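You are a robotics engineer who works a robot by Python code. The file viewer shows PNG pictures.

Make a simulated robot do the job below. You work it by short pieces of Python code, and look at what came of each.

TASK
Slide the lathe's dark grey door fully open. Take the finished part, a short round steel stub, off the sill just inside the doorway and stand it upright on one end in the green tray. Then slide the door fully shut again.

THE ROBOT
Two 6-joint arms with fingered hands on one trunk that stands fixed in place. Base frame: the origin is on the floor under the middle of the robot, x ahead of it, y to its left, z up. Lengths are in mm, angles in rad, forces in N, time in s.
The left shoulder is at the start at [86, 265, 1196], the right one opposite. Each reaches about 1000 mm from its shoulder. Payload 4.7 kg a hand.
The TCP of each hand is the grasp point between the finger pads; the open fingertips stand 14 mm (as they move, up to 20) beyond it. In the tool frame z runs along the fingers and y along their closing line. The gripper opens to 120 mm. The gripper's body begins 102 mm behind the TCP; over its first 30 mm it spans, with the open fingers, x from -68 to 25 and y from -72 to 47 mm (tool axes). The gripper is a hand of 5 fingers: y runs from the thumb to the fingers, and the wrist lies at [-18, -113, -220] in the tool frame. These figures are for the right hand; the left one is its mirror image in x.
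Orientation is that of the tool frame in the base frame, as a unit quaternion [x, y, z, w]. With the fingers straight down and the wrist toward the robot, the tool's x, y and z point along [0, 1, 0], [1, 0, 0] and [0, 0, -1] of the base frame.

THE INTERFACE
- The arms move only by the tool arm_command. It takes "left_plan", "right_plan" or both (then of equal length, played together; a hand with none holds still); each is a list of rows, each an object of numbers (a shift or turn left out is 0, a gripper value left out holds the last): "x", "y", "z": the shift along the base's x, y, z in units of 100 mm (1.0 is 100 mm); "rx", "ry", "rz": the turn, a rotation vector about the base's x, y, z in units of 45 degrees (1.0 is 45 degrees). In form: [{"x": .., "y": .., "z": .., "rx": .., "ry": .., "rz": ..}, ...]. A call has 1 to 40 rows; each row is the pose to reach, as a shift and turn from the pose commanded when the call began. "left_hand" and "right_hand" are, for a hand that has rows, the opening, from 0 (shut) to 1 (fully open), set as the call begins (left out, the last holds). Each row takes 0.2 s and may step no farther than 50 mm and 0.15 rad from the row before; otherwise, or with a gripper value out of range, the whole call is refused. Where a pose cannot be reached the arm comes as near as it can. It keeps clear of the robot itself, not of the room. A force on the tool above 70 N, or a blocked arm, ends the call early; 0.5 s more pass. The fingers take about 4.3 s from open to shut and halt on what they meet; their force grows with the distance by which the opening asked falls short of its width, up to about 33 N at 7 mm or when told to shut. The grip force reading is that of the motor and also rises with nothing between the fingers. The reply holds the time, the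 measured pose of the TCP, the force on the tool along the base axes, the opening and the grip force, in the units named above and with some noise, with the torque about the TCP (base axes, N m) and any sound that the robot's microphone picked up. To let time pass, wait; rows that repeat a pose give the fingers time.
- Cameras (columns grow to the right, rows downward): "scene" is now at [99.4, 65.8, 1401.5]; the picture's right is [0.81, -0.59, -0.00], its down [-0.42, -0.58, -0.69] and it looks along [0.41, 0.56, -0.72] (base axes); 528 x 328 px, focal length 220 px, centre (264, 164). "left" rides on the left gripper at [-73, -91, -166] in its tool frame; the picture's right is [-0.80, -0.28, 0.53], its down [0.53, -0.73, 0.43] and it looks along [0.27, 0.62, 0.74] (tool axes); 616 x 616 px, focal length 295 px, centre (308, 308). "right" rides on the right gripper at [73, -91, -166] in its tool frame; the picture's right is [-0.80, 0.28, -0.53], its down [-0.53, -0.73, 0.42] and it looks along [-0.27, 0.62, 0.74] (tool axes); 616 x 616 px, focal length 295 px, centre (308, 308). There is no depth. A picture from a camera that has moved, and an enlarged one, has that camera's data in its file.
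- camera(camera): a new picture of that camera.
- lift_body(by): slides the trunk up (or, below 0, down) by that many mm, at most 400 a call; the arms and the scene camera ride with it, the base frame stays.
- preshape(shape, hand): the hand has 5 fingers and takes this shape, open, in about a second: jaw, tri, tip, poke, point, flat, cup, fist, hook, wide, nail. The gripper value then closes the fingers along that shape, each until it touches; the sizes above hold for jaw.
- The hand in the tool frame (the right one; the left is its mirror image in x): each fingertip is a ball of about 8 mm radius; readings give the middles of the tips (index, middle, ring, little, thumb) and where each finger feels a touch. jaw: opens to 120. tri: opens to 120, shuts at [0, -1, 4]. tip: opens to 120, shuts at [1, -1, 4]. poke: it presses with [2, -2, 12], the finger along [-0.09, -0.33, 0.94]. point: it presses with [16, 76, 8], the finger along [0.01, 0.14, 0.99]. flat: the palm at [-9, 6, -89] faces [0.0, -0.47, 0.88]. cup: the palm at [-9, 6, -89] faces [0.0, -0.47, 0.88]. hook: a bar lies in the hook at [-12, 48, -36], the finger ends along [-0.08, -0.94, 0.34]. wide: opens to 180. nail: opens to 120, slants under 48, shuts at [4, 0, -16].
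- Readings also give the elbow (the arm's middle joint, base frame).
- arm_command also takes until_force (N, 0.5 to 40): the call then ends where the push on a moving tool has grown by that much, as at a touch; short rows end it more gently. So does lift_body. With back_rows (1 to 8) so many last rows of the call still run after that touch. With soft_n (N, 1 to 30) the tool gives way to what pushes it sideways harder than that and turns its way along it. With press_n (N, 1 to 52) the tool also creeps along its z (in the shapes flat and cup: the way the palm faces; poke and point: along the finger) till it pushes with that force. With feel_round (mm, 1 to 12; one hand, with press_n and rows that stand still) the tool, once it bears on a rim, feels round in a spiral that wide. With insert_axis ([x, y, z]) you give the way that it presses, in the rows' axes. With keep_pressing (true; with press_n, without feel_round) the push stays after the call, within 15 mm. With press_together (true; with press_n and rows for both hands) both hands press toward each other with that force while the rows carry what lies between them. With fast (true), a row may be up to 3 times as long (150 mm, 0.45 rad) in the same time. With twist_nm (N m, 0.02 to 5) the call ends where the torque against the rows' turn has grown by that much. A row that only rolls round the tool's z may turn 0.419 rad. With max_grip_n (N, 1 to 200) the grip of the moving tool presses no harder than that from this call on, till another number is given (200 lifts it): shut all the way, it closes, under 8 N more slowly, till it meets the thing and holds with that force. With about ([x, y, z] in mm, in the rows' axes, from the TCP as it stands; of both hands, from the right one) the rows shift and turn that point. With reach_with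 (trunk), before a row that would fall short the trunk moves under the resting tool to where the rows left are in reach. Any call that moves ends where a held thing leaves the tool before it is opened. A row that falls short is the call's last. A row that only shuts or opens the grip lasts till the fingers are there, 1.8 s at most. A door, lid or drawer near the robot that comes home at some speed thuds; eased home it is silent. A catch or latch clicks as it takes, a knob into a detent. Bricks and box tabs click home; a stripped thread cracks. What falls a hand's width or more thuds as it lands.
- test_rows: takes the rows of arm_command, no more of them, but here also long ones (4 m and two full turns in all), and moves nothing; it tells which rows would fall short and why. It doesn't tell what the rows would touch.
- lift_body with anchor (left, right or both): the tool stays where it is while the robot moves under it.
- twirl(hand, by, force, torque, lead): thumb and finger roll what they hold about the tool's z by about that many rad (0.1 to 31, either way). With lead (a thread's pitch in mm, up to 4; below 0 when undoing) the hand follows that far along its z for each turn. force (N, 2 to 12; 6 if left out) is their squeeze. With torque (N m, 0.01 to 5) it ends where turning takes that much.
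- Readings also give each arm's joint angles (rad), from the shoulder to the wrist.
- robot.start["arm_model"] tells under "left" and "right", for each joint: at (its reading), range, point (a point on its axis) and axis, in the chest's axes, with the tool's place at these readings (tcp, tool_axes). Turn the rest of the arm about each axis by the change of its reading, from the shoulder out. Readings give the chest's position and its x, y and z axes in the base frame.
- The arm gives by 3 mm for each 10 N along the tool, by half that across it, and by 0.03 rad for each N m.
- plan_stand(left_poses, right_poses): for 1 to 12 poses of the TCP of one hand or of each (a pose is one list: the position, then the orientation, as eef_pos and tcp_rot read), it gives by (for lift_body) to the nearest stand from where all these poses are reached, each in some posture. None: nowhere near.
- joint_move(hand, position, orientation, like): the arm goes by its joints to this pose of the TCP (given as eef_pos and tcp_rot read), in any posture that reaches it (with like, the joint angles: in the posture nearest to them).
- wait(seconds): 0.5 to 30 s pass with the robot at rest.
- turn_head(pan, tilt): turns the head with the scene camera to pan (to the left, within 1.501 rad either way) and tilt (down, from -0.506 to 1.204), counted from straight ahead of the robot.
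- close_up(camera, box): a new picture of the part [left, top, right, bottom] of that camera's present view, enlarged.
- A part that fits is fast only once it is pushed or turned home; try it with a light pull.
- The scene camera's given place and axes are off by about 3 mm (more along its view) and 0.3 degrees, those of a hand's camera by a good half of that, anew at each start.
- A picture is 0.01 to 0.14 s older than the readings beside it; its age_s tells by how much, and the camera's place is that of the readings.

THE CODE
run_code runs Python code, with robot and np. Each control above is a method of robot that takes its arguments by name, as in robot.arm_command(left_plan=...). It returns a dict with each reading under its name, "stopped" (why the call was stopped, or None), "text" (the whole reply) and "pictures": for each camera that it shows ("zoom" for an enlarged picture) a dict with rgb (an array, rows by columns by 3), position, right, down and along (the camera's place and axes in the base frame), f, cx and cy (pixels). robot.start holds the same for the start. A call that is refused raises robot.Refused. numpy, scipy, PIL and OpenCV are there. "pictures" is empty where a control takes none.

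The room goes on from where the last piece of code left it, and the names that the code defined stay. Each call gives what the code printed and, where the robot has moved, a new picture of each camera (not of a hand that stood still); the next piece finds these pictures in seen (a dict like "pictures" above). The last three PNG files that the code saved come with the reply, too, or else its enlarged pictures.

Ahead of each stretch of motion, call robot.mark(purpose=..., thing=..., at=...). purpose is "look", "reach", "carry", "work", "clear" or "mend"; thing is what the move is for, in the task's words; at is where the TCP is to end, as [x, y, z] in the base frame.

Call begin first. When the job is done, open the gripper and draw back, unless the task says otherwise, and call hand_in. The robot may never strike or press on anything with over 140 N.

Request:
begin()

```text
The code runs in /workdir/runs/start0.
time_s: 0.0
left_eef_pos: [401.3, 537.2, 1386.4]
left_tcp_rot: [0.707, 0.707, -0.001, 0.0]
left_contact_force: [-0.4, 0.1, 1.0]
left_ft_torque: [-0.03, 0.0, 0.0]
left_grip_width: 119.7
left_gripper_force: 0.1
left_shape: jaw
left_fingertips: [[-6.4, 68.6, 4.1], [12.6, 67.3, 4.3], [32.7, 68.4, 0.3], [51.4, 66.9, -22.1], [-0.4, -68.6, 2.5]]
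left_joint angles: [0.789, 2.058, 0.0, 1.735, 2.009, -1.62, 0.361]
left_elbow: [53.8, 639.4, 1392.3]
right_eef_pos: [338.0, -366.8, 1286.6]
right_tcp_rot: [0.707, 0.708, -0.001, -0.001]
right_contact_force: [-0.4, 0.1, -0.5]
right_ft_torque: [0.01, -0.01, 0.01]
right_grip_width: 119.7
right_gripper_force: 0.1
right_shape: jaw
right_fingertips: [[7.5, 68.2, 4.4], [-12.7, 68.3, 5.2], [-33.0, 68.7, 0.2], [-51.1, 67.0, -21.7], [-0.3, -69.4, 3.6]]
right_joint angles: [0.846, 2.206, 0.0, 2.358, 2.117, -1.309, 0.888]
right_elbow: [5.7, -616.8, 1427.2]
trunk travel left (down, up): [-666.0, 274.0]
chest position: [1.6, -0.0, 1188.7]
chest axes: [[1.0, 0.0, -0.0014], [0.0, 1.0, -0.0005], [0.0014, 0.0005, 1.0]]
head pan, tilt: [0.941, 0.801]
at 0 s; pictures: scene, right, left
```

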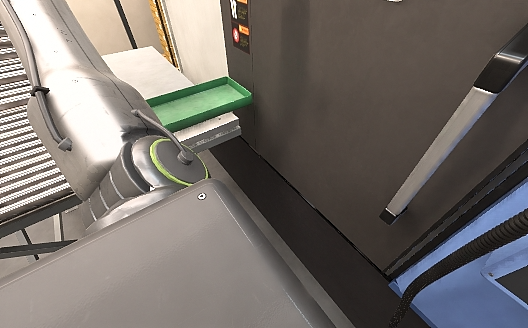

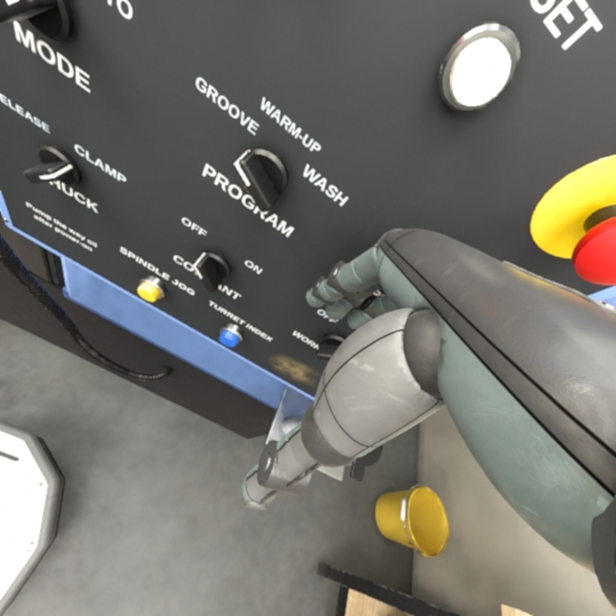

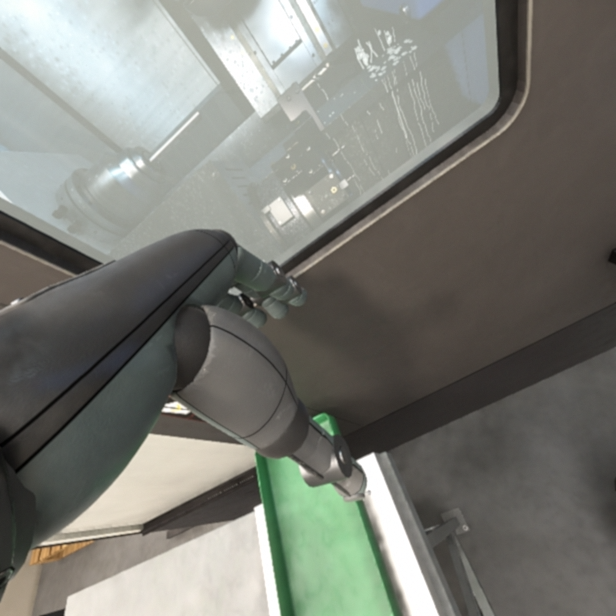

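```python
s=robot.start
for k,v in s.items():
    if k=='pictures':
        for c,p in v.items():
            print(c,{a:(b if a!='rgb' else b.shape) for a,b in p.items()})
    elif k!='text': print(k,v)
print([m for m in dir(robot) if not m.startswith('_')])
```

```text
stopped None
time_s 0.0
left_eef_pos [401.3, 537.2, 1386.4]
left_tcp_rot [0.707, 0.707, -0.001, 0.0]
left_contact_force [-0.4, 0.1, 1.0]
left_ft_torque [-0.03, 0.0, 0.0]
left_grip_width 119.7
left_gripper_force 0.1
left_shape jaw
left_fingertips [[-6.4, 68.6, 4.1], [12.6, 67.3, 4.3], [32.7, 68.4, 0.3], [51.4, 66.9, -22.1], [-0.4, -68.6, 2.5]]
left_joint angles [0.789, 2.058, 0.0, 1.735, 2.009, -1.62, 0.361]
left_elbow [53.8, 639.4, 1392.3]
right_eef_pos [338.0, -366.8, 1286.6]
right_tcp_rot [0.707, 0.708, -0.001, -0.001]
right_contact_force [-0.4, 0.1, -0.5]
right_ft_torque [0.01, -0.01, 0.01]
right_grip_width 119.7
right_gripper_force 0.1
right_shape jaw
right_fingertips [[7.5, 68.2, 4.4], [-12.7, 68.3, 5.2], [-33.0, 68.7, 0.2], [-51.1, 67.0, -21.7], [-0.3, -69.4, 3.6]]
right_joint angles [0.846, 2.206, 0.0, 2.358, 2.117, -1.309, 0.888]
right_elbow [5.7, -616.8, 1427.2]
trunk travel left (down, up) [-666.0, 274.0]
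chest position [1.6, -0.0, 1188.7]
chest axes [[1.0, 0.0, -0.0014], [0.0, 1.0, -0.0005], [0.0014, 0.0005, 1.0]]
head pan, tilt [0.941, 0.801]
scene {'position': array([  99.4,   65.8, 1401.5]), 'right': array([ 0.8081, -0.5891, -0.0009]), 'down': array([-0.4242, -0.5809, -0.6947]), 'along': array([ 0.4087,  0.5617, -0.7193]), 'f': 219.9, 'cx': 264.0, 'cy': 164.0, 'age_s': 0.02, 'rgb': (328, 528, 3)}
right {'position': array([ 247.2, -294.5, 1452.6]), 'right': array([ 0.2795, -0.8034,  0.5259]), 'down': array([-0.7319, -0.5328, -0.425 ]), 'along': array([ 0.6215, -0.2661, -0.7368]), 'f': 294.7, 'cx': 308.0, 'cy': 308.0, 'age_s': 0.032, 'rgb': (616, 616, 3)}
left {'position': array([ 311.4,  465.3, 1552.7]), 'right': array([-0.2798, -0.8041, -0.5245]), 'down': array([-0.7328,  0.5318, -0.4244]), 'along': array([ 0.6203,  0.2657, -0.738 ]), 'f': 294.7, 'cx': 308.0, 'cy': 308.0, 'age_s': 0.018, 'rgb': (616, 616, 3)}
arm_model {'left': {'at': [0.78854, 2.05687, 0.0, 1.73468, 2.00905, -1.61914, 0.36181], 'range': [[-1.15192, 2.96706], [-0.40143, 2.56563], [0.0, 0.0], [0.03491, 2.51327], [-2.86234, 2.86234], [-2.00713, 2.00713], [-3.00197, 3.00197]], 'point': [[68.3, 190.7, 0.5], [84.1, 264.3, 6.9], [67.2, 379.6, 60.1], [50.6, 641.8, 206.1], [124.8, 632.5, 285.8], [283.5, 554.1, 419.2], [316.7, 554.1, 375.3]], 'axis': [[0.0004, -0.9552, -0.296], [0.7039, -0.2099, 0.6786], [0.0, 0.0, 0.0], [0.698, 0.3818, -0.6058], [-0.7159, 0.354, -0.6018], [-0.2823, -0.9351, -0.2142], [-0.6033, -0.0006, 0.7975]], 'slides': [False, False, False, False, False, False, False], 'tcp': [397.4, 536.4, 199.1], 'tool_axes': [[-0.0001, 1.0, 0.0006], [1.0, 0.0001, 0.0018], [0.0018, 0.0006, -1.0]]}, 'right': {'at': [0.84631, 2.20557, 0.0, 2.35794, 2.11621, -1.30882, 0.88872], 'range': [[-1.15192, 2.96706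], [-0.40143, 2.56563], [0.0, 0.0], [0.03491, 2.51327], [-2.86234, 2.86234], [-2.00713, 2.00713], [-3.00197, 3.00197]], 'point': [[68.3, -191.8, 0.3], [85.0, -265.2, 7.5], [53.4, -372.5, 69.8], [1.1, -615.9, 238.4], [77.6, -551.8, 282.7], [219.9, -385.5, 318.5], [253.1, -385.5, 274.6]], 'axis': [[-0.0004, -0.9555, 0.2951], [-0.6617, -0.221, -0.7165], [0.0, 0.0, 0.0], [-0.708, 0.4986, 0.5001], [0.6418, 0.7497, 0.1612], [0.6191, -0.6306, 0.4679], [0.6033, 0.0005, -0.7975]], 'slides': [False, False, False, False, False, False, False], 'tcp': [333.7, -367.6, 98.4], 'tool_axes': [[0.0, 1.0, 0.0006], [1.0, 0.0, 0.0018], [0.0018, 0.0006, -1.0]]}}
['Refused', 'start']
at 0 s; pictures: none, as the robot has not moved
```

```python
from PIL import Image
from scipy.spatial.transform import Rotation as Rot
import cv2
np.set_printoptions(precision=3,suppress=True)
def save(p,name,scale=1):
    im=Image.fromarray(np.asarray(p['rgb']).astype('uint8'))
    if scale!=1: im=im.resize((int(im.width*scale),int(im.height*scale)),Image.LANCZOS)
    im.save(name)
def ray(p,u,v):
    d=np.array(p['along'])+np.array(p['right'])*(u-p['cx'])/p['f']+np.array(p['down'])*(v-p['cy'])/p['f']
    return np.array(p['position']),d/np.linalg.norm(d)
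def onplane(p,u,v,ax,val):
    o,d=ray(p,u,v); return o+d*(val-o[ax])/d[ax]
def tri(*obs):
    A=np.zeros((3,3));b=np.zeros(3);rs=[]
    for p,u,v in obs:
        o,d=ray(p,u,v);M=np.eye(3)-np.outer(d,d);A+=M;b+=M@o;rs.append((o,M))
    X=np.linalg.solve(A,b)
    return X,[round(float(np.linalg.norm(M@(X-o))),1) for o,M in rs]
def proj(p,X):
    d=np.array(X)-p['position'];z=d@p['along']
    return np.array([p['cx']+p['f']*(d@p['right'])/z,p['cy']+p['f']*(d@p['down'])/z])
P0=robot.start['pictures']
r=robot.close_up(camera='scene',box=[130,40,290,170]); Z0=r['pictures']['zoom']; save(Z0,'z0.png'); print({a:(b if a!='rgb' else b.shape) for a,b in Z0.items()})
robot.mark(purpose='look',thing="lathe's dark grey door",at=[401,537,1386])
r=robot.turn_head(pan=0.3,tilt=0.25)
r=robot.camera(camera='scene'); S1=r['pictures']['scene']; save(S1,'s1.png',2)
```

```text
{'position': array([  99.4,   65.8, 1401.5]), 'right': array([ 0.808, -0.589, -0.001]), 'down': array([-0.424, -0.581, -0.695]), 'along': array([ 0.409,  0.562, -0.719]), 'f': 554.9, 'cx': 400.2, 'cy': 312.9, 'age_s': 0.02, 'rgb': (328, 528, 3)}
at 1 s; pictures: scene, z0.png, s1.png
```

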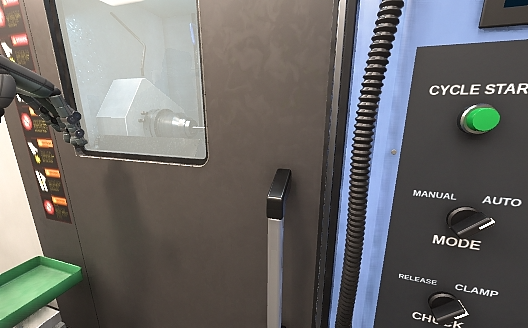

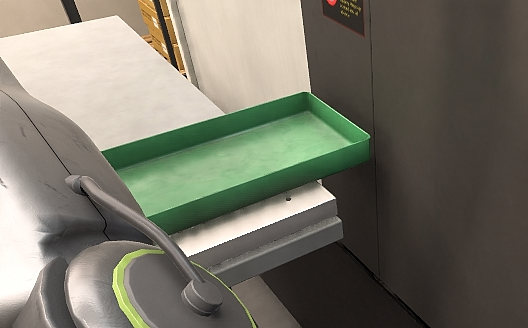

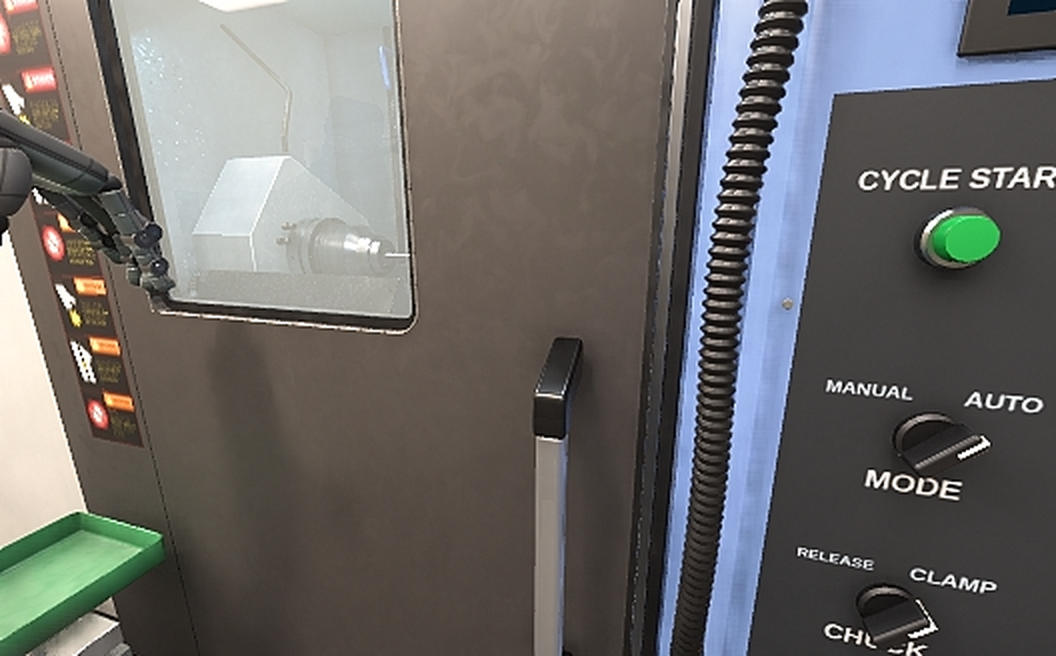

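```python
r=robot.turn_head(pan=0.3,tilt=0.6)
r=robot.camera(camera='scene'); S2=r['pictures']['scene']; save(S2,'s2.png',2)
S0=P0['scene']; L0=P0['left']; R0=P0['right']
save(S0,'s0.png',2); save(L0,'l0.png',2)
for p in (S0,S1,S2): print(p['position'],p['along'])
```

```text
[  99.4   65.8 1401.5] [ 0.409  0.562 -0.719]
[ 141.2   28.4 1450.5] [ 0.925  0.287 -0.25 ]
[ 136.4   26.9 1418.6] [ 0.788  0.245 -0.565]
at 3 s; pictures: scene, s2.png, s0.png, l0.png
```

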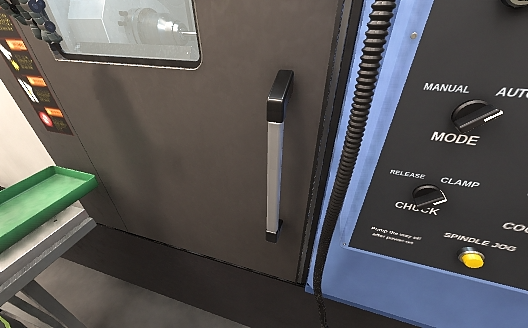

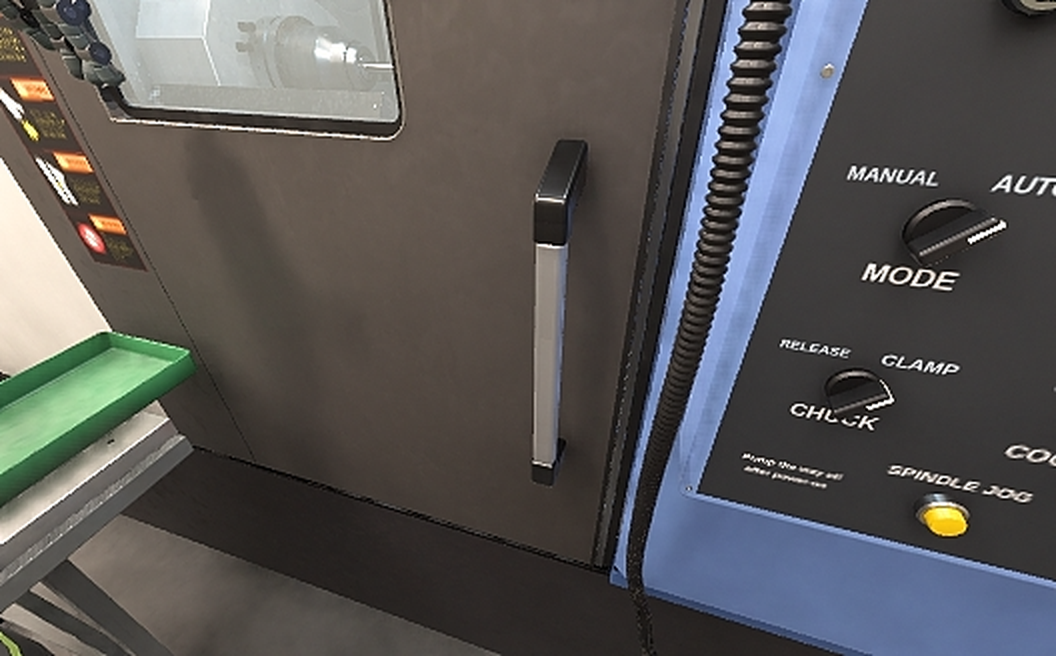

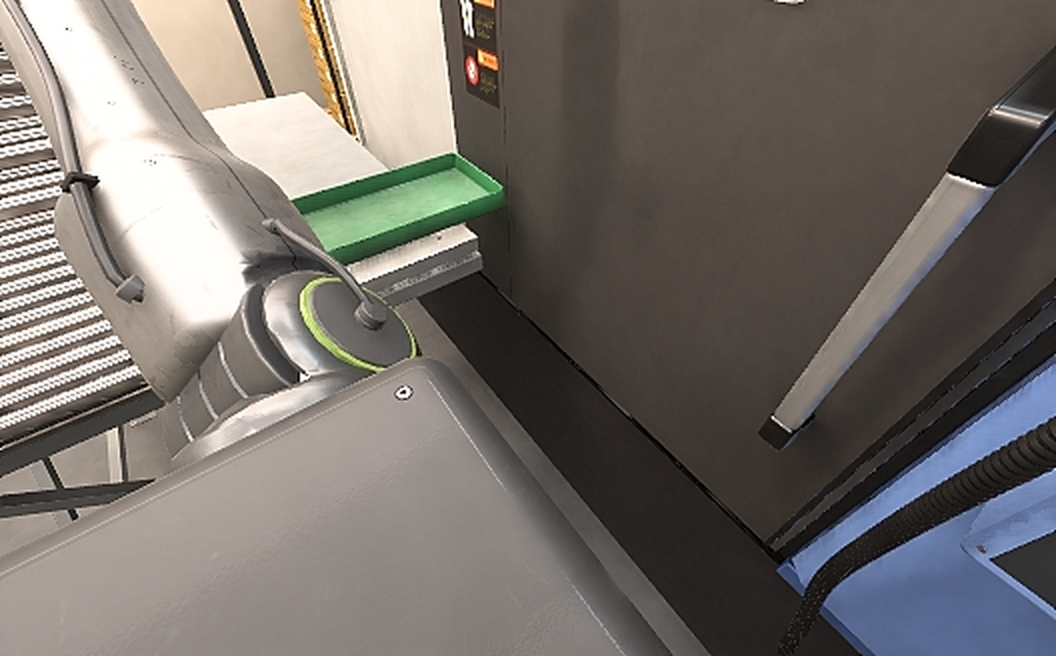

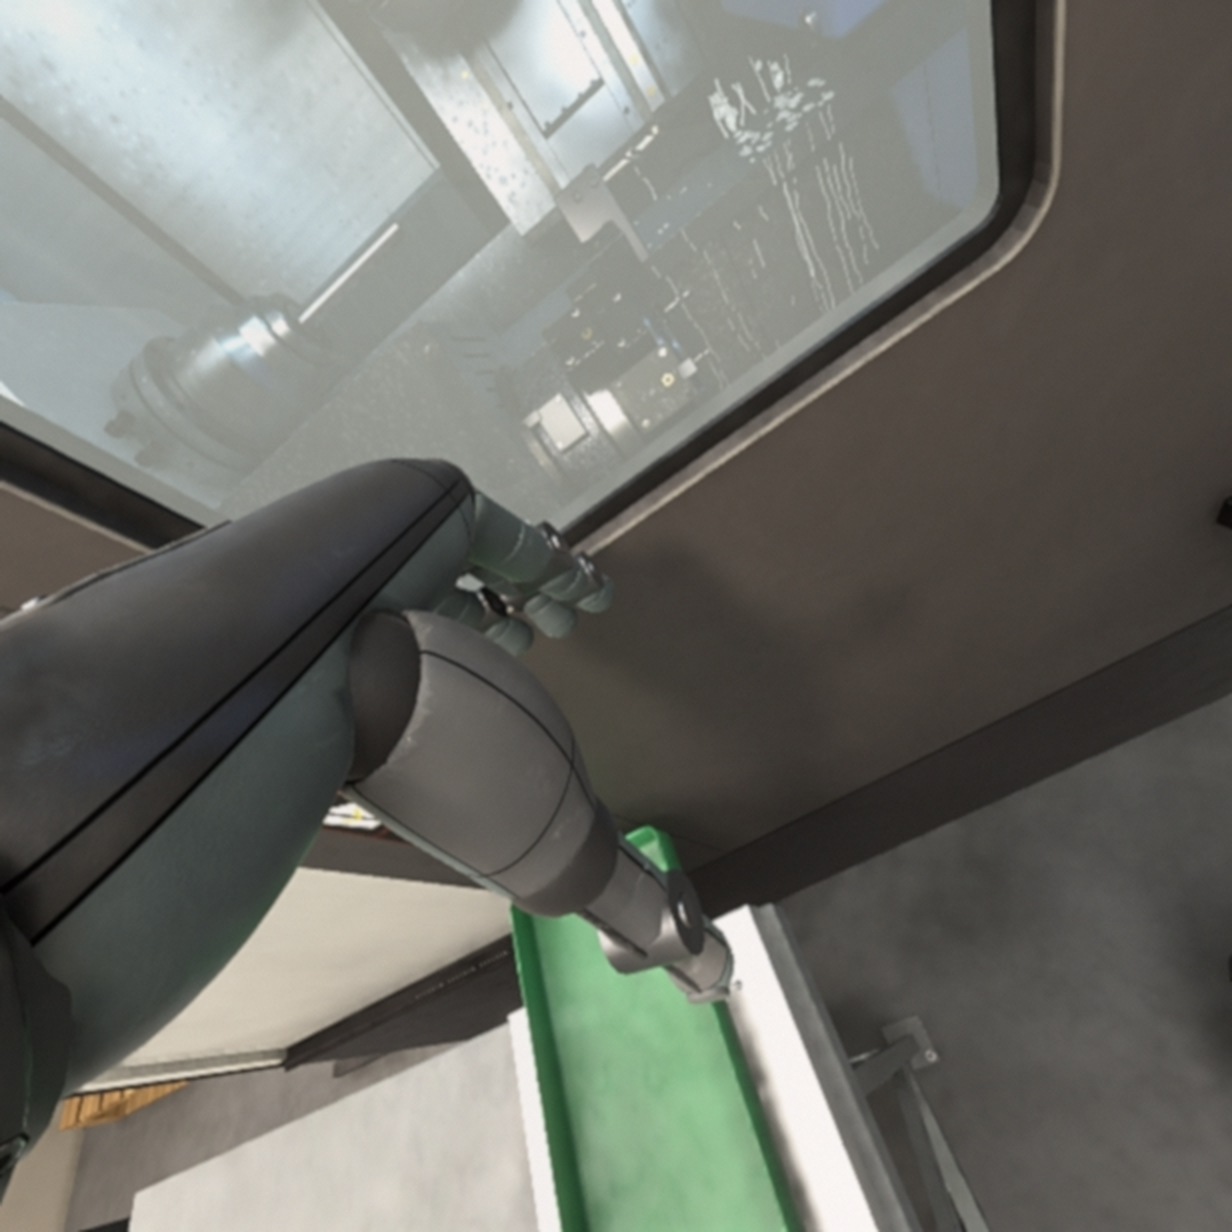

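```python
h=lambda p,u,v:(p,u/2,v/2)
print('win corner outer',tri(h(S1,413,329),h(S2,400,134),h(L0,1040,230)))
print('tray corner',tri(h(S1,162,535),h(S2,191,351),h(S0,502,187),h(L0,660,828)))
print('handle top joint',tri(h(S1,549,438),h(S2,550,245),h(S0,968,180)))
print('handle bot joint',tri(h(S2,543,464),h(S0,782,424)))
print('plate corner',tri(h(S2,170,418),h(S0,478,238),h(L0,752,906)))
print('screw',tri(h(S2,689,489),h(S0,982,549)))
print('spindle jog',tri(h(S2,947,520),(R0,149,292)))
print('chuck knob',tri(h(S2,862,400),(R0,50,172)))
r=robot.close_up(camera='scene',box=[230,55,330,135]); Z1=r['pictures']['zoom']; save(Z1,'z1.png',2)
r=robot.close_up(camera='scene',box=[230,190,330,270]); Z2=r['pictures']['zoom']; save(Z2,'z2.png',2)
```

```text
win corner outer (array([ 550.963,  289.091, 1329.184]), [1.1, 1.0, 0.3])
tray corner (array([509.213, 705.773, 993.501]), [2.0, 1.6, 3.1, 4.5])
handle top joint (array([ 462.686,  109.979, 1270.976]), [0.4, 0.7, 0.9])
handle bot joint (array([ 455.857,  108.438, 1003.929]), [0.7, 0.7])
plate corner (array([419.914, 660.931, 944.438]), [3.8, 1.8, 2.8])
screw (array([ 417.183,  -39.313, 1070.793]), [0.8, 0.8])
spindle jog (array([ 424.775, -226.226, 1101.519]), [2.0, 2.0])
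chuck knob (array([ 420.684, -127.852, 1205.905]), [2.2, 2.2])
at 3 s; pictures: z1.png, z2.png
```

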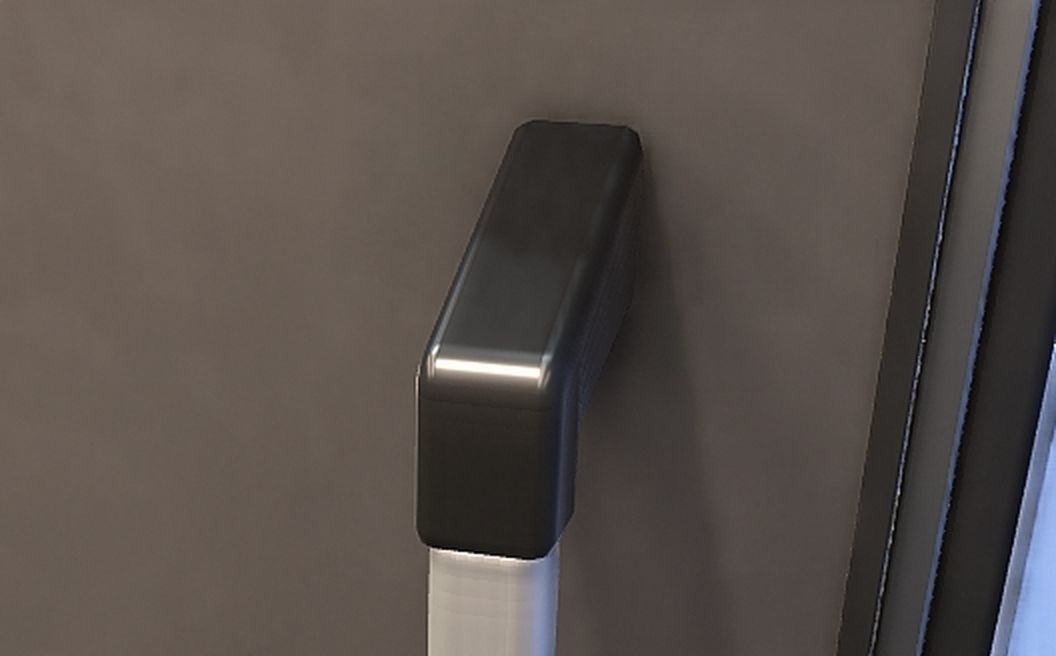

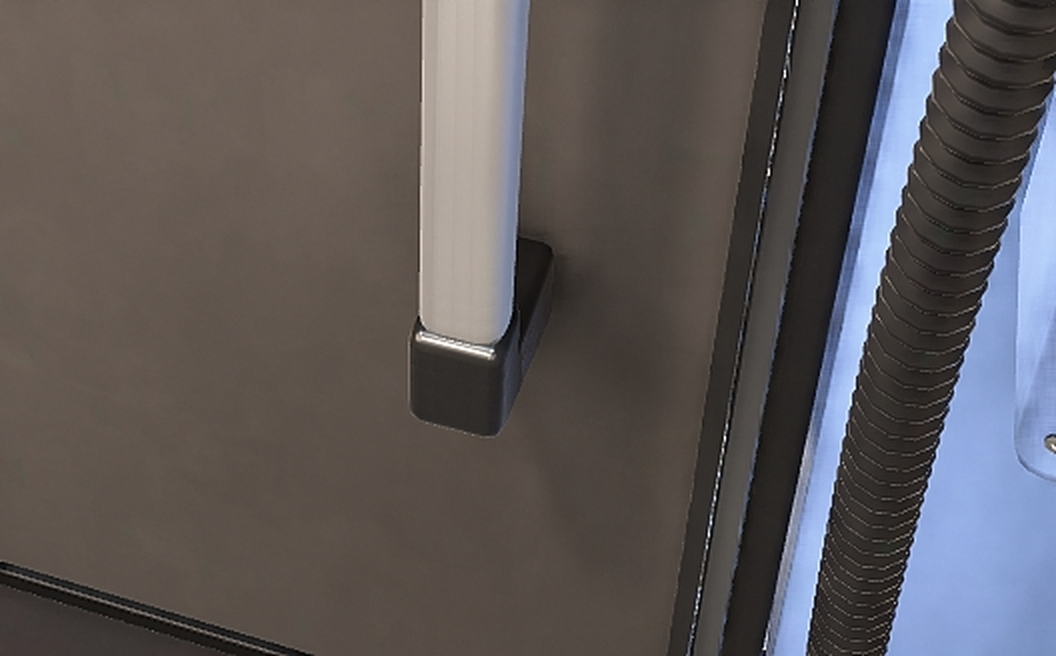

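```python
def hline(p,a,b,z):
    A=onplane(p,a[0]/2,a[1]/2,2,z);B=onplane(p,b[0]/2,b[1]/2,2,z);d=B-A
    print(A,B,'ang',np.degrees(np.arctan2(d[1],d[0])))
hline(L0,(985,275),(600,546),1325)
hline(S2,(385,138),(115,122),1325)
hline(S1,(400,332),(160,311),1325)
hline(S2,(590,566),(200,448),750)
hline(S0,(770,552),(520,312),750)
for nm,p,u,v in [('door bot right',S2,592,564),('door bot left',S2,256,463),('machine left bottom',S2,196,445),('door right',S2,672,60),('handle base TL',Z1,518,122),('handle base TR',Z1,640,128),('hb bot',Z2,553,245),('door left edge',S1,148,440),('mach left',S1,85,500),('handle base L0',L0,1218,515)]:
    print(nm,onplane(p,u/2,v/2,0,551))
for x in (460,470,480):
    print(x,onplane(Z1,428/2,548/2,0,x),onplane(Z1,545/2,558/2,0,x),onplane(Z2,422/2,328/2,0,x),onplane(Z2,503/2,340/2,0,x))
print(tri(h(Z1,515,130),h(L0,1218,515)))
```

```text
[ 552.488  314.008 1325.   ] [ 553.157  541.172 1325.   ] ang 89.8314177790689
[ 550.309  307.853 1325.   ] [ 534.758  664.578 1325.   ] ang 92.49613948834738
[ 546.834  302.276 1325.   ] [ 546.2   671.79 1325.  ] ang 90.09828088268092
[491.461  39.601 750.   ] [490.945 797.533 750.   ] ang 90.03905635411944
[486.131  30.411 750.   ] [483.754 622.992 750.   ] ang 90.22981807760785
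door bot right [551.     38.883 646.248]
door bot left [551.    767.926 644.649]
machine left bottom [551.    935.654 644.134]
door right [ 551.      38.548 1397.153]
handle base TL [ 551.     127.558 1333.819]
handle base TR [ 551.     100.259 1334.208]
hb bot [551.    100.033 943.438]
door left edge [ 551.     766.008 1115.615]
mach left [551.    967.481 966.742]
handle base L0 [551.    128.511 927.267]
460 [ 460.     120.847 1271.581] [ 460.      96.875 1272.576] [ 460.     119.865 1000.903] [ 460.      96.182 1004.48 ]
470 [ 470.     123.75  1267.037] [ 470.      99.038 1268.064] [470.    122.738 987.995] [470.     98.322 991.683]
480 [ 480.     126.653 1262.494] [ 480.     101.2   1263.551] [480.    125.611 975.087] [480.    100.463 978.886]
(array([ 470.576,  202.486, 1282.993]), [109.3, 109.3])
at 3 s; pictures: none, as the robot has not moved
```

```python
save(R0,'r0.png',2)
r=robot.close_up(camera='scene',box=[340,120,528,290]); Z3=r['pictures']['zoom']; save(Z3,'z3.png',2)
print('cap left edge',onplane(Z1,416/2,450/2,1,128), onplane(Z2,410/2,380/2,1,128))
def Rh(yaw,pitch=0):
    R=Rot.from_matrix(np.array([[0,0,-1],[0,1,0],[1,0,0]]).T)
    return Rot.from_euler('z',yaw,degrees=True)*Rot.from_euler('y',pitch,degrees=True)*R
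for yaw,pitch,z in [(0,0,1080),(-15,0,1080),(-30,0,1080),(0,0,1220),(-15,0,1220),(0,30,1220),(0,45,1220),(-15,45,1220),(0,-20,1080),(0,-30,1080),(-15,-30,1080)]:
    poses=[[492,y,z]+list(Rh(yaw,pitch).as_quat()) for y in (114,200,280,360,440,520,600,680)]
    try:
        o=robot.plan_stand(left_poses=poses); print(yaw,pitch,z,o['text'])
    except Exception as e: print(e)
```

```text
cap left edge [ 475.138  128.    1285.699] [475.665 128.    954.955]
0 0 1080 by: None
-15 0 1080 by: None
-30 0 1080 by: None
0 0 1220 by: None
-15 0 1220 by: None
0 30 1220 by: None
0 45 1220 by: None
-15 45 1220 by: None
0 -20 1080 by: None
0 -30 1080 by: None
-15 -30 1080 by: None
at 3 s; pictures: scene, r0.png, z3.png
```

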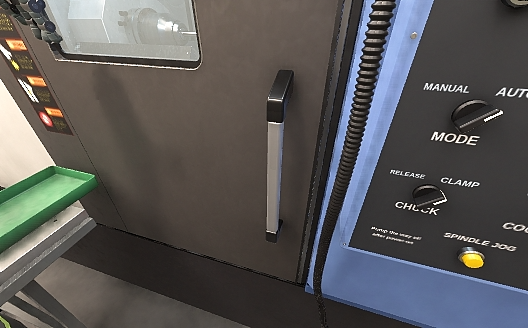

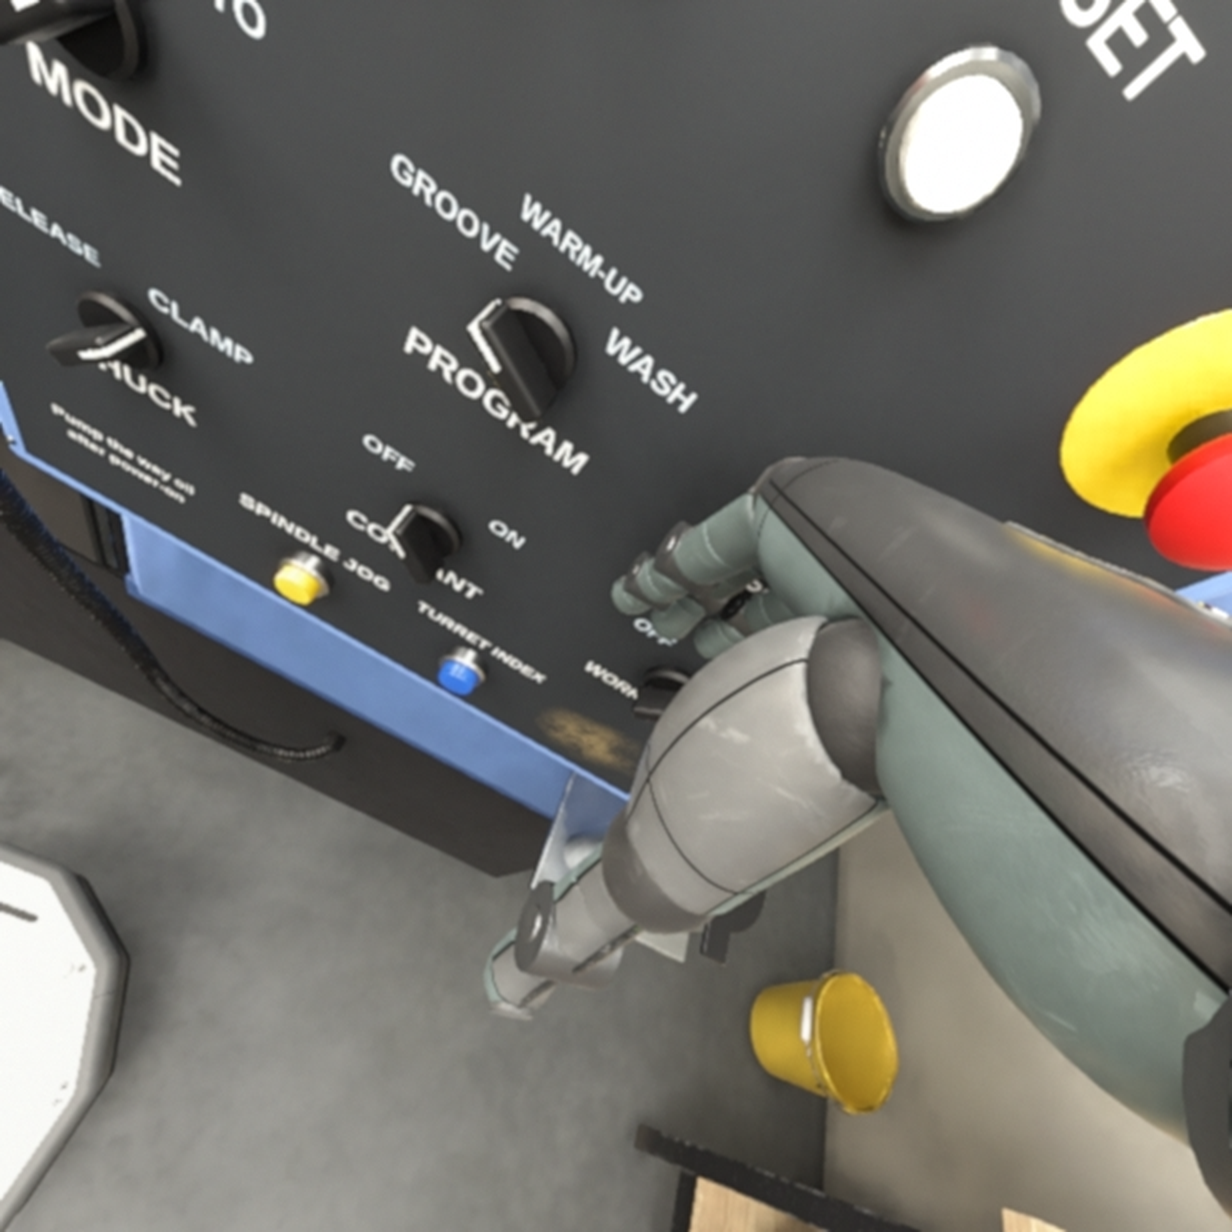

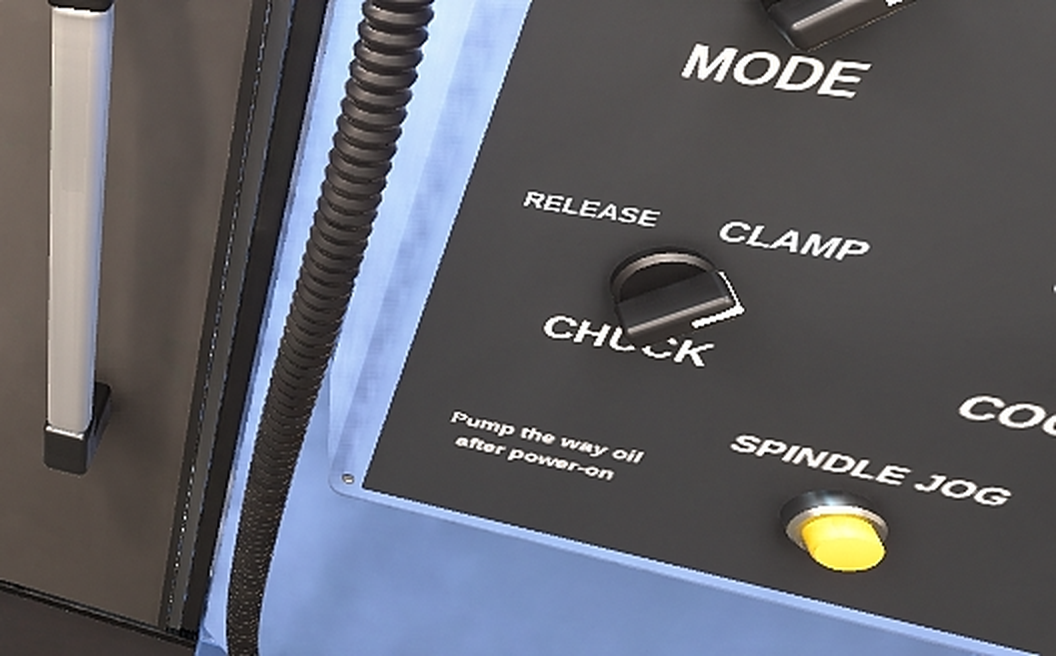

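```python
print('CLAMP P',tri(h(Z3,866,244),h(R0,251,352)),'MODE E',tri(h(Z3,856,98),h(R0,180,186)))
for nm,u,v in [('reset',958,135),('estop',1180,420),('program',520,345),('worklight',665,685),('hidden',750,585)]: print(nm,onplane(R0,u/2,v/2,0,445))
AM=robot.start['arm_model']
def fk(q,side='left'):
    m=AM[side];pts=np.array(m['point'],float);ax=np.array(m['axis'],float)
    R=np.eye(3);t=np.zeros(3);out=[]
    for i in range(7):
        p=R@pts[i]+t;a=R@ax[i];out.append(p)
        if np.linalg.norm(a)>0.5:
            Ri=Rot.from_rotvec(a/np.linalg.norm(a)*(q[i]-m['at'][i])).as_matrix()
            R=Ri@R;t=Ri@(t-p)+p
    return R@np.array(m['tcp'])+t,R@np.array(m['tool_axes']).T,np.array(out)
from scipy.optimize import least_squares
IDX=[0,1,3,4,5,6]
def ik(pos,R,q0,chest,side='left'):
    rg=np.array(AM[side]['range'])[IDX];Rm=R.as_matrix()
    def f(x):
        q=np.zeros(7);q[IDX]=x;p,Rr,_=fk(q,side)
        return np.r_[(p+chest-pos)/200,Rot.from_matrix(Rr@Rm.T).as_rotvec()]
    s=least_squares(f,np.clip(np.array(q0)[IDX],rg[:,0]+1e-4,rg[:,1]-1e-4),bounds=(rg[:,0],rg[:,1]),max_nfev=40)
    q=np.zeros(7);q[IDX]=s.x
    return q,np.linalg.norm(s.fun)
for yaw,pitch,z in [(0,0,1080),(-30,0,1080),(0,45,1220)]:
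    print(yaw,pitch,z,[robot.plan_stand(left_poses=[[492,y,z]+list(Rh(yaw,pitch).as_quat())])['text'] for y in (114,200,280,360,440,520,600,680)])
```

```text
CLAMP P (array([ 439.145, -178.03 , 1233.737]), [2.2, 2.2]) MODE E (array([ 437.532, -150.46 , 1286.948]), [1.6, 1.6])
reset [ 445.    -337.107 1440.452]
estop [ 445.    -444.325 1436.488]
program [ 445.    -270.714 1316.676]
worklight [ 445.    -434.349 1189.777]
hidden [ 445.    -409.518 1289.972]
0 0 1080 ['by: None', 'by: None', 'by: None', 'by: None', 'by: 100.0', 'by: 100.0', 'by: 0.0', 'by: 0.0']
-30 0 1080 ['by: None', 'by: None', 'by: 200.0', 'by: 100.0', 'by: 100.0', 'by: 0.0', 'by: 100.0', 'by: 100.0']
0 45 1220 ['by: None', 'by: None', 'by: None', 'by: None', 'by: None', 'by: 0.0', 'by: -200.0', 'by: -300.0']
at 3 s; pictures: scene
```

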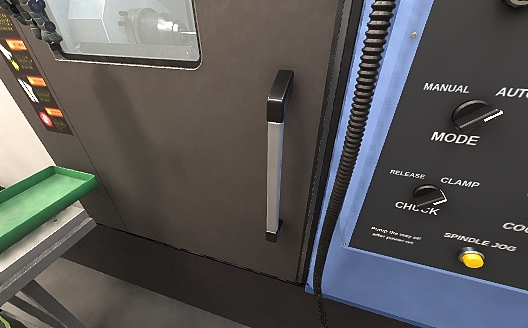

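```python
import time
def Rf(yaw,pitch=0):
    R=Rot.from_matrix(np.array([[0,0,1],[0,-1,0],[1,0,0]]).T)
    return Rot.from_euler('z',yaw,degrees=True)*Rot.from_euler('y',pitch,degrees=True)*R
def ps(poses,side='left'):
    return robot.plan_stand(**{side+'_poses':poses})['text'][4:]
t=time.time()
for nm,F,yaw,pitch,z in [('f',Rf,0,0,1080),('f',Rf,-30,0,1080),('f',Rf,0,45,1220),('f',Rf,-20,30,1220),('f',Rf,0,-30,1080),('h',Rh,-45,0,1060),('h',Rh,-60,0,1060),('h',Rh,-45,-30,1060),('h',Rh,-45,30,1200)]:
    print(nm,yaw,pitch,z,[ps([[492,y,z]+list(F(yaw,pitch).as_quat())]) for y in (114,200,300,420,540,660)],time.time()-t)
for nm,F,yaw,pitch,z in [('f',Rf,0,0,1100),('f',Rf,30,0,1100),('f',Rf,60,0,1100),('h',Rh,0,0,1200),('h',Rh,30,0,1200),('h',Rh,0,45,1200)]:
    print('right',nm,yaw,pitch,z,[ps([[492,y,z]+list(F(yaw,pitch).as_quat())],'right') for y in (114,200,300,420,540,660)],time.time()-t)
```

```text
f 0 0 1080 ['-400.0', '200.0', '100.0', '100.0', '100.0', '100.0'] 0.40003132820129395
f -30 0 1080 ['100.0', '0.0', '0.0', '0.0', '0.0', '-100.0'] 0.7540628910064697
f 0 45 1220 ['None', '0.0', '0.0', '-200.0', '-200.0', '-200.0'] 1.1538355350494385
f -20 30 1220 ['-100.0', '0.0', '-100.0', '-200.0', '-200.0', '200.0'] 1.547271728515625
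f 0 -30 1080 ['-500.0', '100.0', '0.0', '0.0', '0.0', '0.0'] 1.9391093254089355
h -45 0 1060 ['None', '100.0', '100.0', '0.0', '100.0', '100.0'] 2.3196029663085938
h -60 0 1060 ['-600.0', '100.0', '0.0', '0.0', '0.0', '0.0'] 2.714759111404419
h -45 -30 1060 ['-600.0', '200.0', '0.0', '0.0', '0.0', '0.0'] 3.0934500694274902
h -45 30 1200 ['None', 'None', '-200.0', '200.0', '-400.0', '-400.0'] 3.5090525150299072
right f 0 0 1100 ['None', 'None', 'None', 'None', 'None', 'None'] 3.8979856967926025
right f 30 0 1100 ['None', 'None', 'None', 'None', 'None', 'None'] 4.307438611984253
right f 60 0 1100 ['None', 'None', 'None', 'None', 'None', 'None'] 4.730488300323486
right h 0 0 1200 ['None', 'None', 'None', 'None', 'None', 'None'] 5.133235454559326
right h 30 0 1200 ['-200.0', '-400.0', 'None', 'None', 'None', 'None'] 5.538049221038818
right h 0 45 1200 ['None', 'None', 'None', 'None', 'None', 'None'] 5.964707851409912
at 3 s; pictures: scene
```

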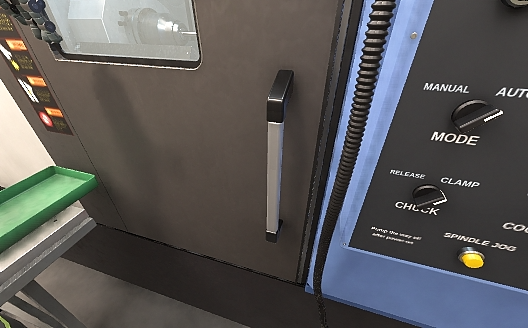

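```python
chest=np.array(robot.start['chest position']); qL=np.array(robot.start['left_joint angles'])
p0=np.array(robot.start['left_eef_pos']);Rs=Rot.from_quat(robot.start['left_tcp_rot'])
RG=np.array(AM['left']['range'])
def margin(q): return min(np.min((q-RG[:,0])[IDX]),np.min((RG[:,1]-q)[IDX]))
def ikf(pos,R,q0,chest,n=25):
    q=np.array(q0,float);Rm=R.as_matrix();m=AM['left'];pts=np.array(m['point'],float);ax=np.array(m['axis'],float)
    for it in range(n):
        Rr=np.eye(3);t=np.zeros(3);P=[];A=[]
        for i in IDX:
            p=Rr@pts[i]+t;a=Rr@ax[i];a/=np.linalg.norm(a);P.append(p);A.append(a)
            Ri=cv2.Rodrigues(a*(q[i]-m['at'][i]))[0];Rr=Ri@Rr;t=Ri@(t-p)+p
        tp=Rr@np.array(m['tcp'])+t;tR=Rr@np.array(m['tool_axes']).T
        e=np.r_[(pos-chest-tp)/200,Rot.from_matrix(Rm@tR.T).as_rotvec()]
        if np.linalg.norm(e)<1e-3: break
        P=np.array(P);A=np.array(A);J=np.r_[np.cross(A,tp-P).T/200,A.T]
        dq=J.T@np.linalg.solve(J@J.T+1e-4*np.eye(6),e);s=np.abs(dq).max()
        q[IDX]+=dq*min(1,0.4/s)
    return q,np.linalg.norm(e)
def follow(pa,Ra,pb,Rb,q,n=8):
    qs=[];rv=(Rb*Ra.inv()).as_rotvec();em=0
    for s in np.linspace(0,1,n+1)[1:]:
        q,e=ikf(pa+(pb-pa)*s,Rot.from_rotvec(rv*s)*Ra,q,chest);qs.append(q);em=max(em,e)
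    return np.array(qs),em
res=[];t=time.time()
for yaw in (0,-15,-25,-35,-45,-60):
  for pitch in (-30,-15,0,15,30,45):
    for z in (1040,1100,1160,1220):
        R=Rf(yaw,pitch);a=np.array([492,114,z]);b=np.array([492,670,z])
        q1,e1=follow(p0,Rs,a,R,qL,8);q2,e2=follow(a,R,b,R,q1[-1],10)
        q2=np.r_[q1[-1:],q2]
        res.append((min(margin(q) for q in q2),yaw,pitch,z,e2,q2))
print(time.time()-t)
for m,yaw,pitch,z,e,q2 in res:
    if m>-0.08 and e<0.01: print(round(m,2),yaw,pitch,z,q2.min(0)[IDX].round(2),q2.max(0)[IDX].round(2))
```

```text
5.195103883743286
0.05 -25 45 1040 [-0.2   0.38  1.2   1.35 -1.82 -2.57] [ 0.66  1.79  2.46  2.76 -0.95 -0.93]
0.06 -35 30 1040 [-0.15  0.48  1.03  1.45 -1.82 -2.83] [ 0.51  1.63  2.45  2.8  -0.93 -1.32]
0.09 -35 45 1040 [ 0.07  0.43  1.06  1.51 -1.91 -2.59] [ 0.67  1.55  2.37  2.51 -1.23 -1.09]
at 3 s; pictures: none, as the robot has not moved
```

```python
def row(p,R,pc,Rc):
    d=(np.array(p)-pc)/100;rv=(R*Rc.inv()).as_rotvec()/(np.pi/4)
    return dict(x=float(d[0]),y=float(d[1]),z=float(d[2]),rx=float(rv[0]),ry=float(rv[1]),rz=float(rv[2]))
for yaw,pitch,z in [(-25,45,1040),(-35,30,1040),(-35,45,1040),(-35,40,1080)]:
    R=Rf(yaw,pitch)
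    rows=[row([492,y,z],R,p0,Rs) for y in (300,200,114,200,280,360,440,520,600,680)]
    print(yaw,pitch,z,robot.test_rows(left_plan=rows)['text'])
rng=np.random.default_rng(0)
def wrap(q):
    q=q.copy();mid=RG.mean(1);return (q-mid+np.pi)%(2*np.pi)-np.pi+mid
def allik(p,R,ch,n=12):
    out=[]
    for k in range(n):
        q,e=ikf(p,R,RG[:,0]+rng.random(7)*(RG[:,1]-RG[:,0]),ch,40);q=wrap(q)
        if e<2e-3:
          q_=q.copy();q_[4]+=np.pi;q_[5]*=-1;q_[6]+=np.pi;q_=wrap(q_)
          for qq in (q,q_):
            if margin(qq)>0 and not any(np.abs(qq-o).max()<0.15 for o in out): out.append(qq)
    return out
for yaw,pitch,z in [(-30,0,1080),(-45,0,1080),(-45,0,1200),(-45,30,1220),(-45,45,1220),(-45,-30,1080)]:
    print(yaw,pitch,z,[q.round(2) for q in allik(np.array([492,114,z]),Rf(yaw,pitch),chest)])
```

```text
-25 45 1040 left hand would fall short: row 1, 2, 3, 4, 5, 6, 7, 8, 9, 10 (row 1: the arm can't take that pose from this posture; short by 421.0 mm and 2.059 rad; another posture of the arm reaches the last pose; with reach_with the robot looks for a place from which the rows are in reach)
left fingertips at the last pose, as now bent (base frame): [[460.0, 619.0, 1033.0], [473.0, 613.0, 1047.0], [482.0, 608.0, 1064.0], [481.0, 611.0, 1093.0], [522.0, 741.0, 1039.0]]
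-35 30 1040 left hand would fall short: row 1, 2, 3, 4, 5, 6, 7, 8, 9, 10 (row 1: the arm can't take that pose from this posture; short by 423.0 mm and 2.286 rad; another posture of the arm reaches the last pose; with reach_with the robot looks for a place from which the rows are in reach)
left fingertips at the last pose, as now bent (base frame): [[451.0, 624.0, 1033.0], [460.0, 618.0, 1050.0], [464.0, 614.0, 1070.0], [457.0, 621.0, 1096.0], [532.0, 735.0, 1039.0]]
-35 45 1040 left hand would fall short: row 1, 2, 3, 4, 5, 6, 7, 8, 9, 10 (row 1: the arm can't take that pose from this posture; short by 422.0 mm and 2.217 rad; another posture of the arm reaches the last pose; with reach_with the robot looks for a place from which the rows are in reach)
left fingertips at the last pose, as now bent (base frame): [[450.0, 625.0, 1033.0], [462.0, 617.0, 1047.0], [470.0, 610.0, 1064.0], [469.0, 613.0, 1093.0], [532.0, 735.0, 1039.0]]
-35 40 1080 left hand would fall short: row 1, 2, 3, 4, 5, 6, 7, 8, 9, 10 (row 1: the arm can't take that pose from this posture; short by 390.0 mm and 2.234 rad; another posture of the arm reaches the last pose; with reach_with the robot looks for a place from which the rows are in reach)
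left fingertips at the last pose, as now bent (base frame): [[450.0, 625.0, 1073.0], [461.0, 617.0, 1088.0], [468.0, 611.0, 1106.0], [465.0, 616.0, 1134.0], [532.0, 735.0, 1079.0]]
-30 0 1080 []
-45 0 1080 [array([ 0.32,  0.54,  0.  ,  2.35, -1.38,  1.07,  1.1 ]), array([ 0.32,  0.54,  0.  ,  2.35,  1.76, -1.07, -2.04])]
-45 0 1200 [array([ 0.59,  0.74,  0.  ,  2.4 , -1.36,  0.93,  1.44]), array([ 0.59,  0.74,  0.  ,  2.4 ,  1.78, -0.93, -1.7 ])]
-45 30 1220 [array([ 0.96,  0.72,  0.  ,  2.26, -1.3 ,  1.42,  1.98]), array([ 0.96,  0.72,  0.  ,  2.26,  1.85, -1.42, -1.16])]
-45 45 1220 [array([ 1.1 ,  0.62,  0.  ,  2.14, -1.25,  1.7 ,  2.18]), array([ 1.1 ,  0.62,  0.  ,  2.14,  1.89, -1.7 , -0.96])]
-45 -30 1080 [array([ 0.16,  0.32,  0.  ,  2.17, -1.03,  1.04,  0.27]), array([ 0.16,  0.32,  0.  ,  2.17,  2.11, -1.04, -2.87])]
at 3 s; pictures: scene
```

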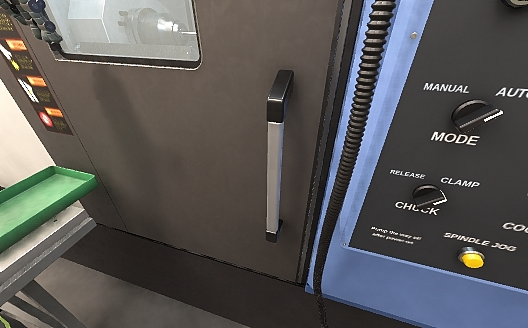

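```python
def slide(F,yaw,pitch,z,dz,ys=np.linspace(114,670,9),x=492):
    ch=chest+[0,0,dz];R=F(yaw,pitch);q=np.array([0.6,0.7,0,2.3,1.8,-1.1,-1.6]);qs=[]
    for y in ys:
        q,e=ikf(np.array([x,y,z]),R,q,ch,40)
        if e>0.01: return None
        qs.append(q)
    return np.array(qs)
for a in [(-45,0,1200),(-45,30,1220),(-45,15,1100)]:
    print(a);print(slide(Rf,*a,0)[:,IDX].round(2))
t=time.time()
for yaw in (0,-15,-25,-35,-45,-55):
  for pitch in (-30,-15,0,15,30,45):
    o=[]
    for zr in (750,850,950,1040,1100,1160,1220,1300,1400,1500,1600):
        qs=slide(Rf,yaw,pitch,zr,0)
        o.append('  -  ' if qs is None else '%5.2f'%min(margin(q) for q in qs))
    print('%4d %4d'%(yaw,pitch),' '.join(o))
```

```text
(-45, 0, 1200)
[[ 0.59  0.74  2.4   1.78 -0.93 -1.7 ]
 [ 0.46  1.05  2.32  2.2  -0.76 -2.08]
 [ 0.29  1.32  2.21  2.7  -0.76 -2.59]
 [ 0.11  1.55  2.06  3.09 -0.91 -3.01]
 [-0.07  1.71  1.88  3.3  -1.15 -3.25]
 [-0.13  1.74  1.68  3.33 -1.36 -3.29]
 [-0.04  1.65  1.45  3.23 -1.56 -3.17]
 [ 0.14  1.54  1.17  3.09 -1.79 -3.02]
 [ 0.44  1.43  0.76  2.88 -2.11 -2.89]]
(-45, 30, 1220)
[[ 0.96  0.72  2.26  1.85 -1.42 -1.16]
 [ 0.85  1.    2.21  2.07 -1.28 -1.39]
 [ 0.71  1.24  2.11  2.32 -1.21 -1.69]
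 [ 0.55  1.46  1.98  2.56 -1.23 -2.02]
 [ 0.39  1.62  1.82  2.75 -1.32 -2.3 ]
 [ 0.3   1.69  1.63  2.83 -1.49 -2.47]
 [ 0.33  1.65  1.41  2.79 -1.7  -2.5 ]
 [ 0.49  1.56  1.14  2.66 -1.96 -2.49]
 [ 0.78  1.45  0.73  2.39 -2.29 -2.53]]
(-45, 15, 1100)
[[ 0.51  0.62  2.38  1.7  -1.22 -1.63]
 [ 0.4   0.91  2.31  1.99 -1.04 -1.88]
 [ 0.27  1.17  2.2   2.32 -0.96 -2.24]
 [ 0.13  1.37  2.06  2.64 -1.   -2.59]
 [ 0.02  1.51  1.89  2.84 -1.14 -2.84]
 [-0.03  1.56  1.69  2.92 -1.34 -2.96]
 [ 0.01  1.53  1.46  2.89 -1.55 -2.97]
 [ 0.14  1.46  1.19  2.8  -1.8  -2.94]
 [ 0.4   1.38  0.79  2.61 -2.12 -2.93]]
   0  -30   -   -1.10 -1.16 -1.37 -1.62   -     -     -     -     -     -  
   0  -15 -0.92 -0.90 -1.04 -1.47   -     -     -     -     -     -     -  
   0    0 -0.64 -0.64 -0.94   -     -     -     -     -     -     -     -  
   0   15 -0.32 -0.31 -0.84   -     -     -     -     -     -     -   -0.01
   0   30  0.05  0.05   -     -     -     -     -     -     -   -0.08   -  
   0   45  0.20  0.05   -     -     -     -     -     -   -0.10 -0.30   -  
 -15  -30   -   -0.92 -0.91 -1.01 -1.15 -1.36   -     -     -     -     -  
 -15  -15   -   -0.72 -0.75 -0.95 -1.25   -     -     -     -     -     -  
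 -15    0 -0.65 -0.49 -0.57 -1.00   -     -     -     -     -     -    0.12
 -15   15 -0.36 -0.24 -0.33   -     -     -     -     -     -     -     -  
 -15   30 -0.06  0.06 -0.07   -     -     -     -     -     -   -0.25   -  
 -15   45  0.25  0.14  0.01   -     -     -     -     -   -0.25   -     -  
 -25  -30   -     -   -0.77 -0.81 -0.89 -1.02 -1.69   -     -     -     -  
 -25  -15   -     -   -0.61 -0.70 -0.86   -     -     -     -     -     -  
 -25    0   -   -0.47 -0.41 -0.60   -     -     -     -     -     -     -  
 -25   15 -0.49 -0.24 -0.17 -1.25   -     -     -     -     -   -0.19   -  
 -25   30 -0.17  0.01  0.04   -     -     -     -     -   -0.88   -     -  
 -25   45  0.10  0.21  0.09  0.05   -     -     -   -0.14 -0.46   -     -  
 -35  -30   -     -     -   -0.65 -0.68 -0.73 -0.83   -     -     -   -0.66
 -35  -15   -     -   -0.49 -0.50 -0.57 -0.70   -     -     -     -     -  
 -35    0   -     -   -0.32 -0.34 -0.48   -     -     -     -     -     -  
 -35   15   -   -0.33 -0.14 -0.13   -     -     -     -     -     -     -  
 -35   30 -0.45 -0.09  0.07  0.07   -     -     -     -   -0.46   -     -  
 -35   45 -0.08  0.14  0.14  0.09  0.04 -0.05 -0.18 -0.39   -     -     -  
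 -45  -30   -     -     -     -   -0.49 -0.51 -0.54 -0.73 -0.94 -0.81   -  
 -45  -15   -     -     -   -0.35 -0.36 -0.38 -0.54   -     -     -     -  
 -45    0   -     -     -   -0.19 -0.19 -0.34 -1.66   -     -     -     -  
 -45   15   -     -   -0.21 -0.12 -0.11 -0.22 -0.42   -     -     -     -  
 -45   30   -   -0.28 -0.10 -0.11 -0.14 -0.20 -0.28 -0.45   -     -     -  
 -45   45 -0.42 -0.07 -0.10 -0.15 -0.22 -0.31 -0.42 -0.61   -     -     -  
 -55  -30   -     -     -     -     -   -0.46 -0.43 -0.54 -0.63   -     -  
 -55  -15   -     -     -     -     -   -0.48 -0.39 -0.44   -     -     -  
 -55    0   -     -     -     -   -0.53 -0.47 -0.46   -     -     -     -  
 -55   15   -     -     -   -0.45 -0.44 -0.46 -0.52   -     -     -     -  
 -55   30   -     -   -0.35 -0.38 -0.41 -0.48 -0.57   -     -     -     -  
 -55   45   -   -0.27 -0.30 -0.37 -0.44 -0.53 -0.64   -     -     -     -
at 3 s; pictures: none, as the robot has not moved
```

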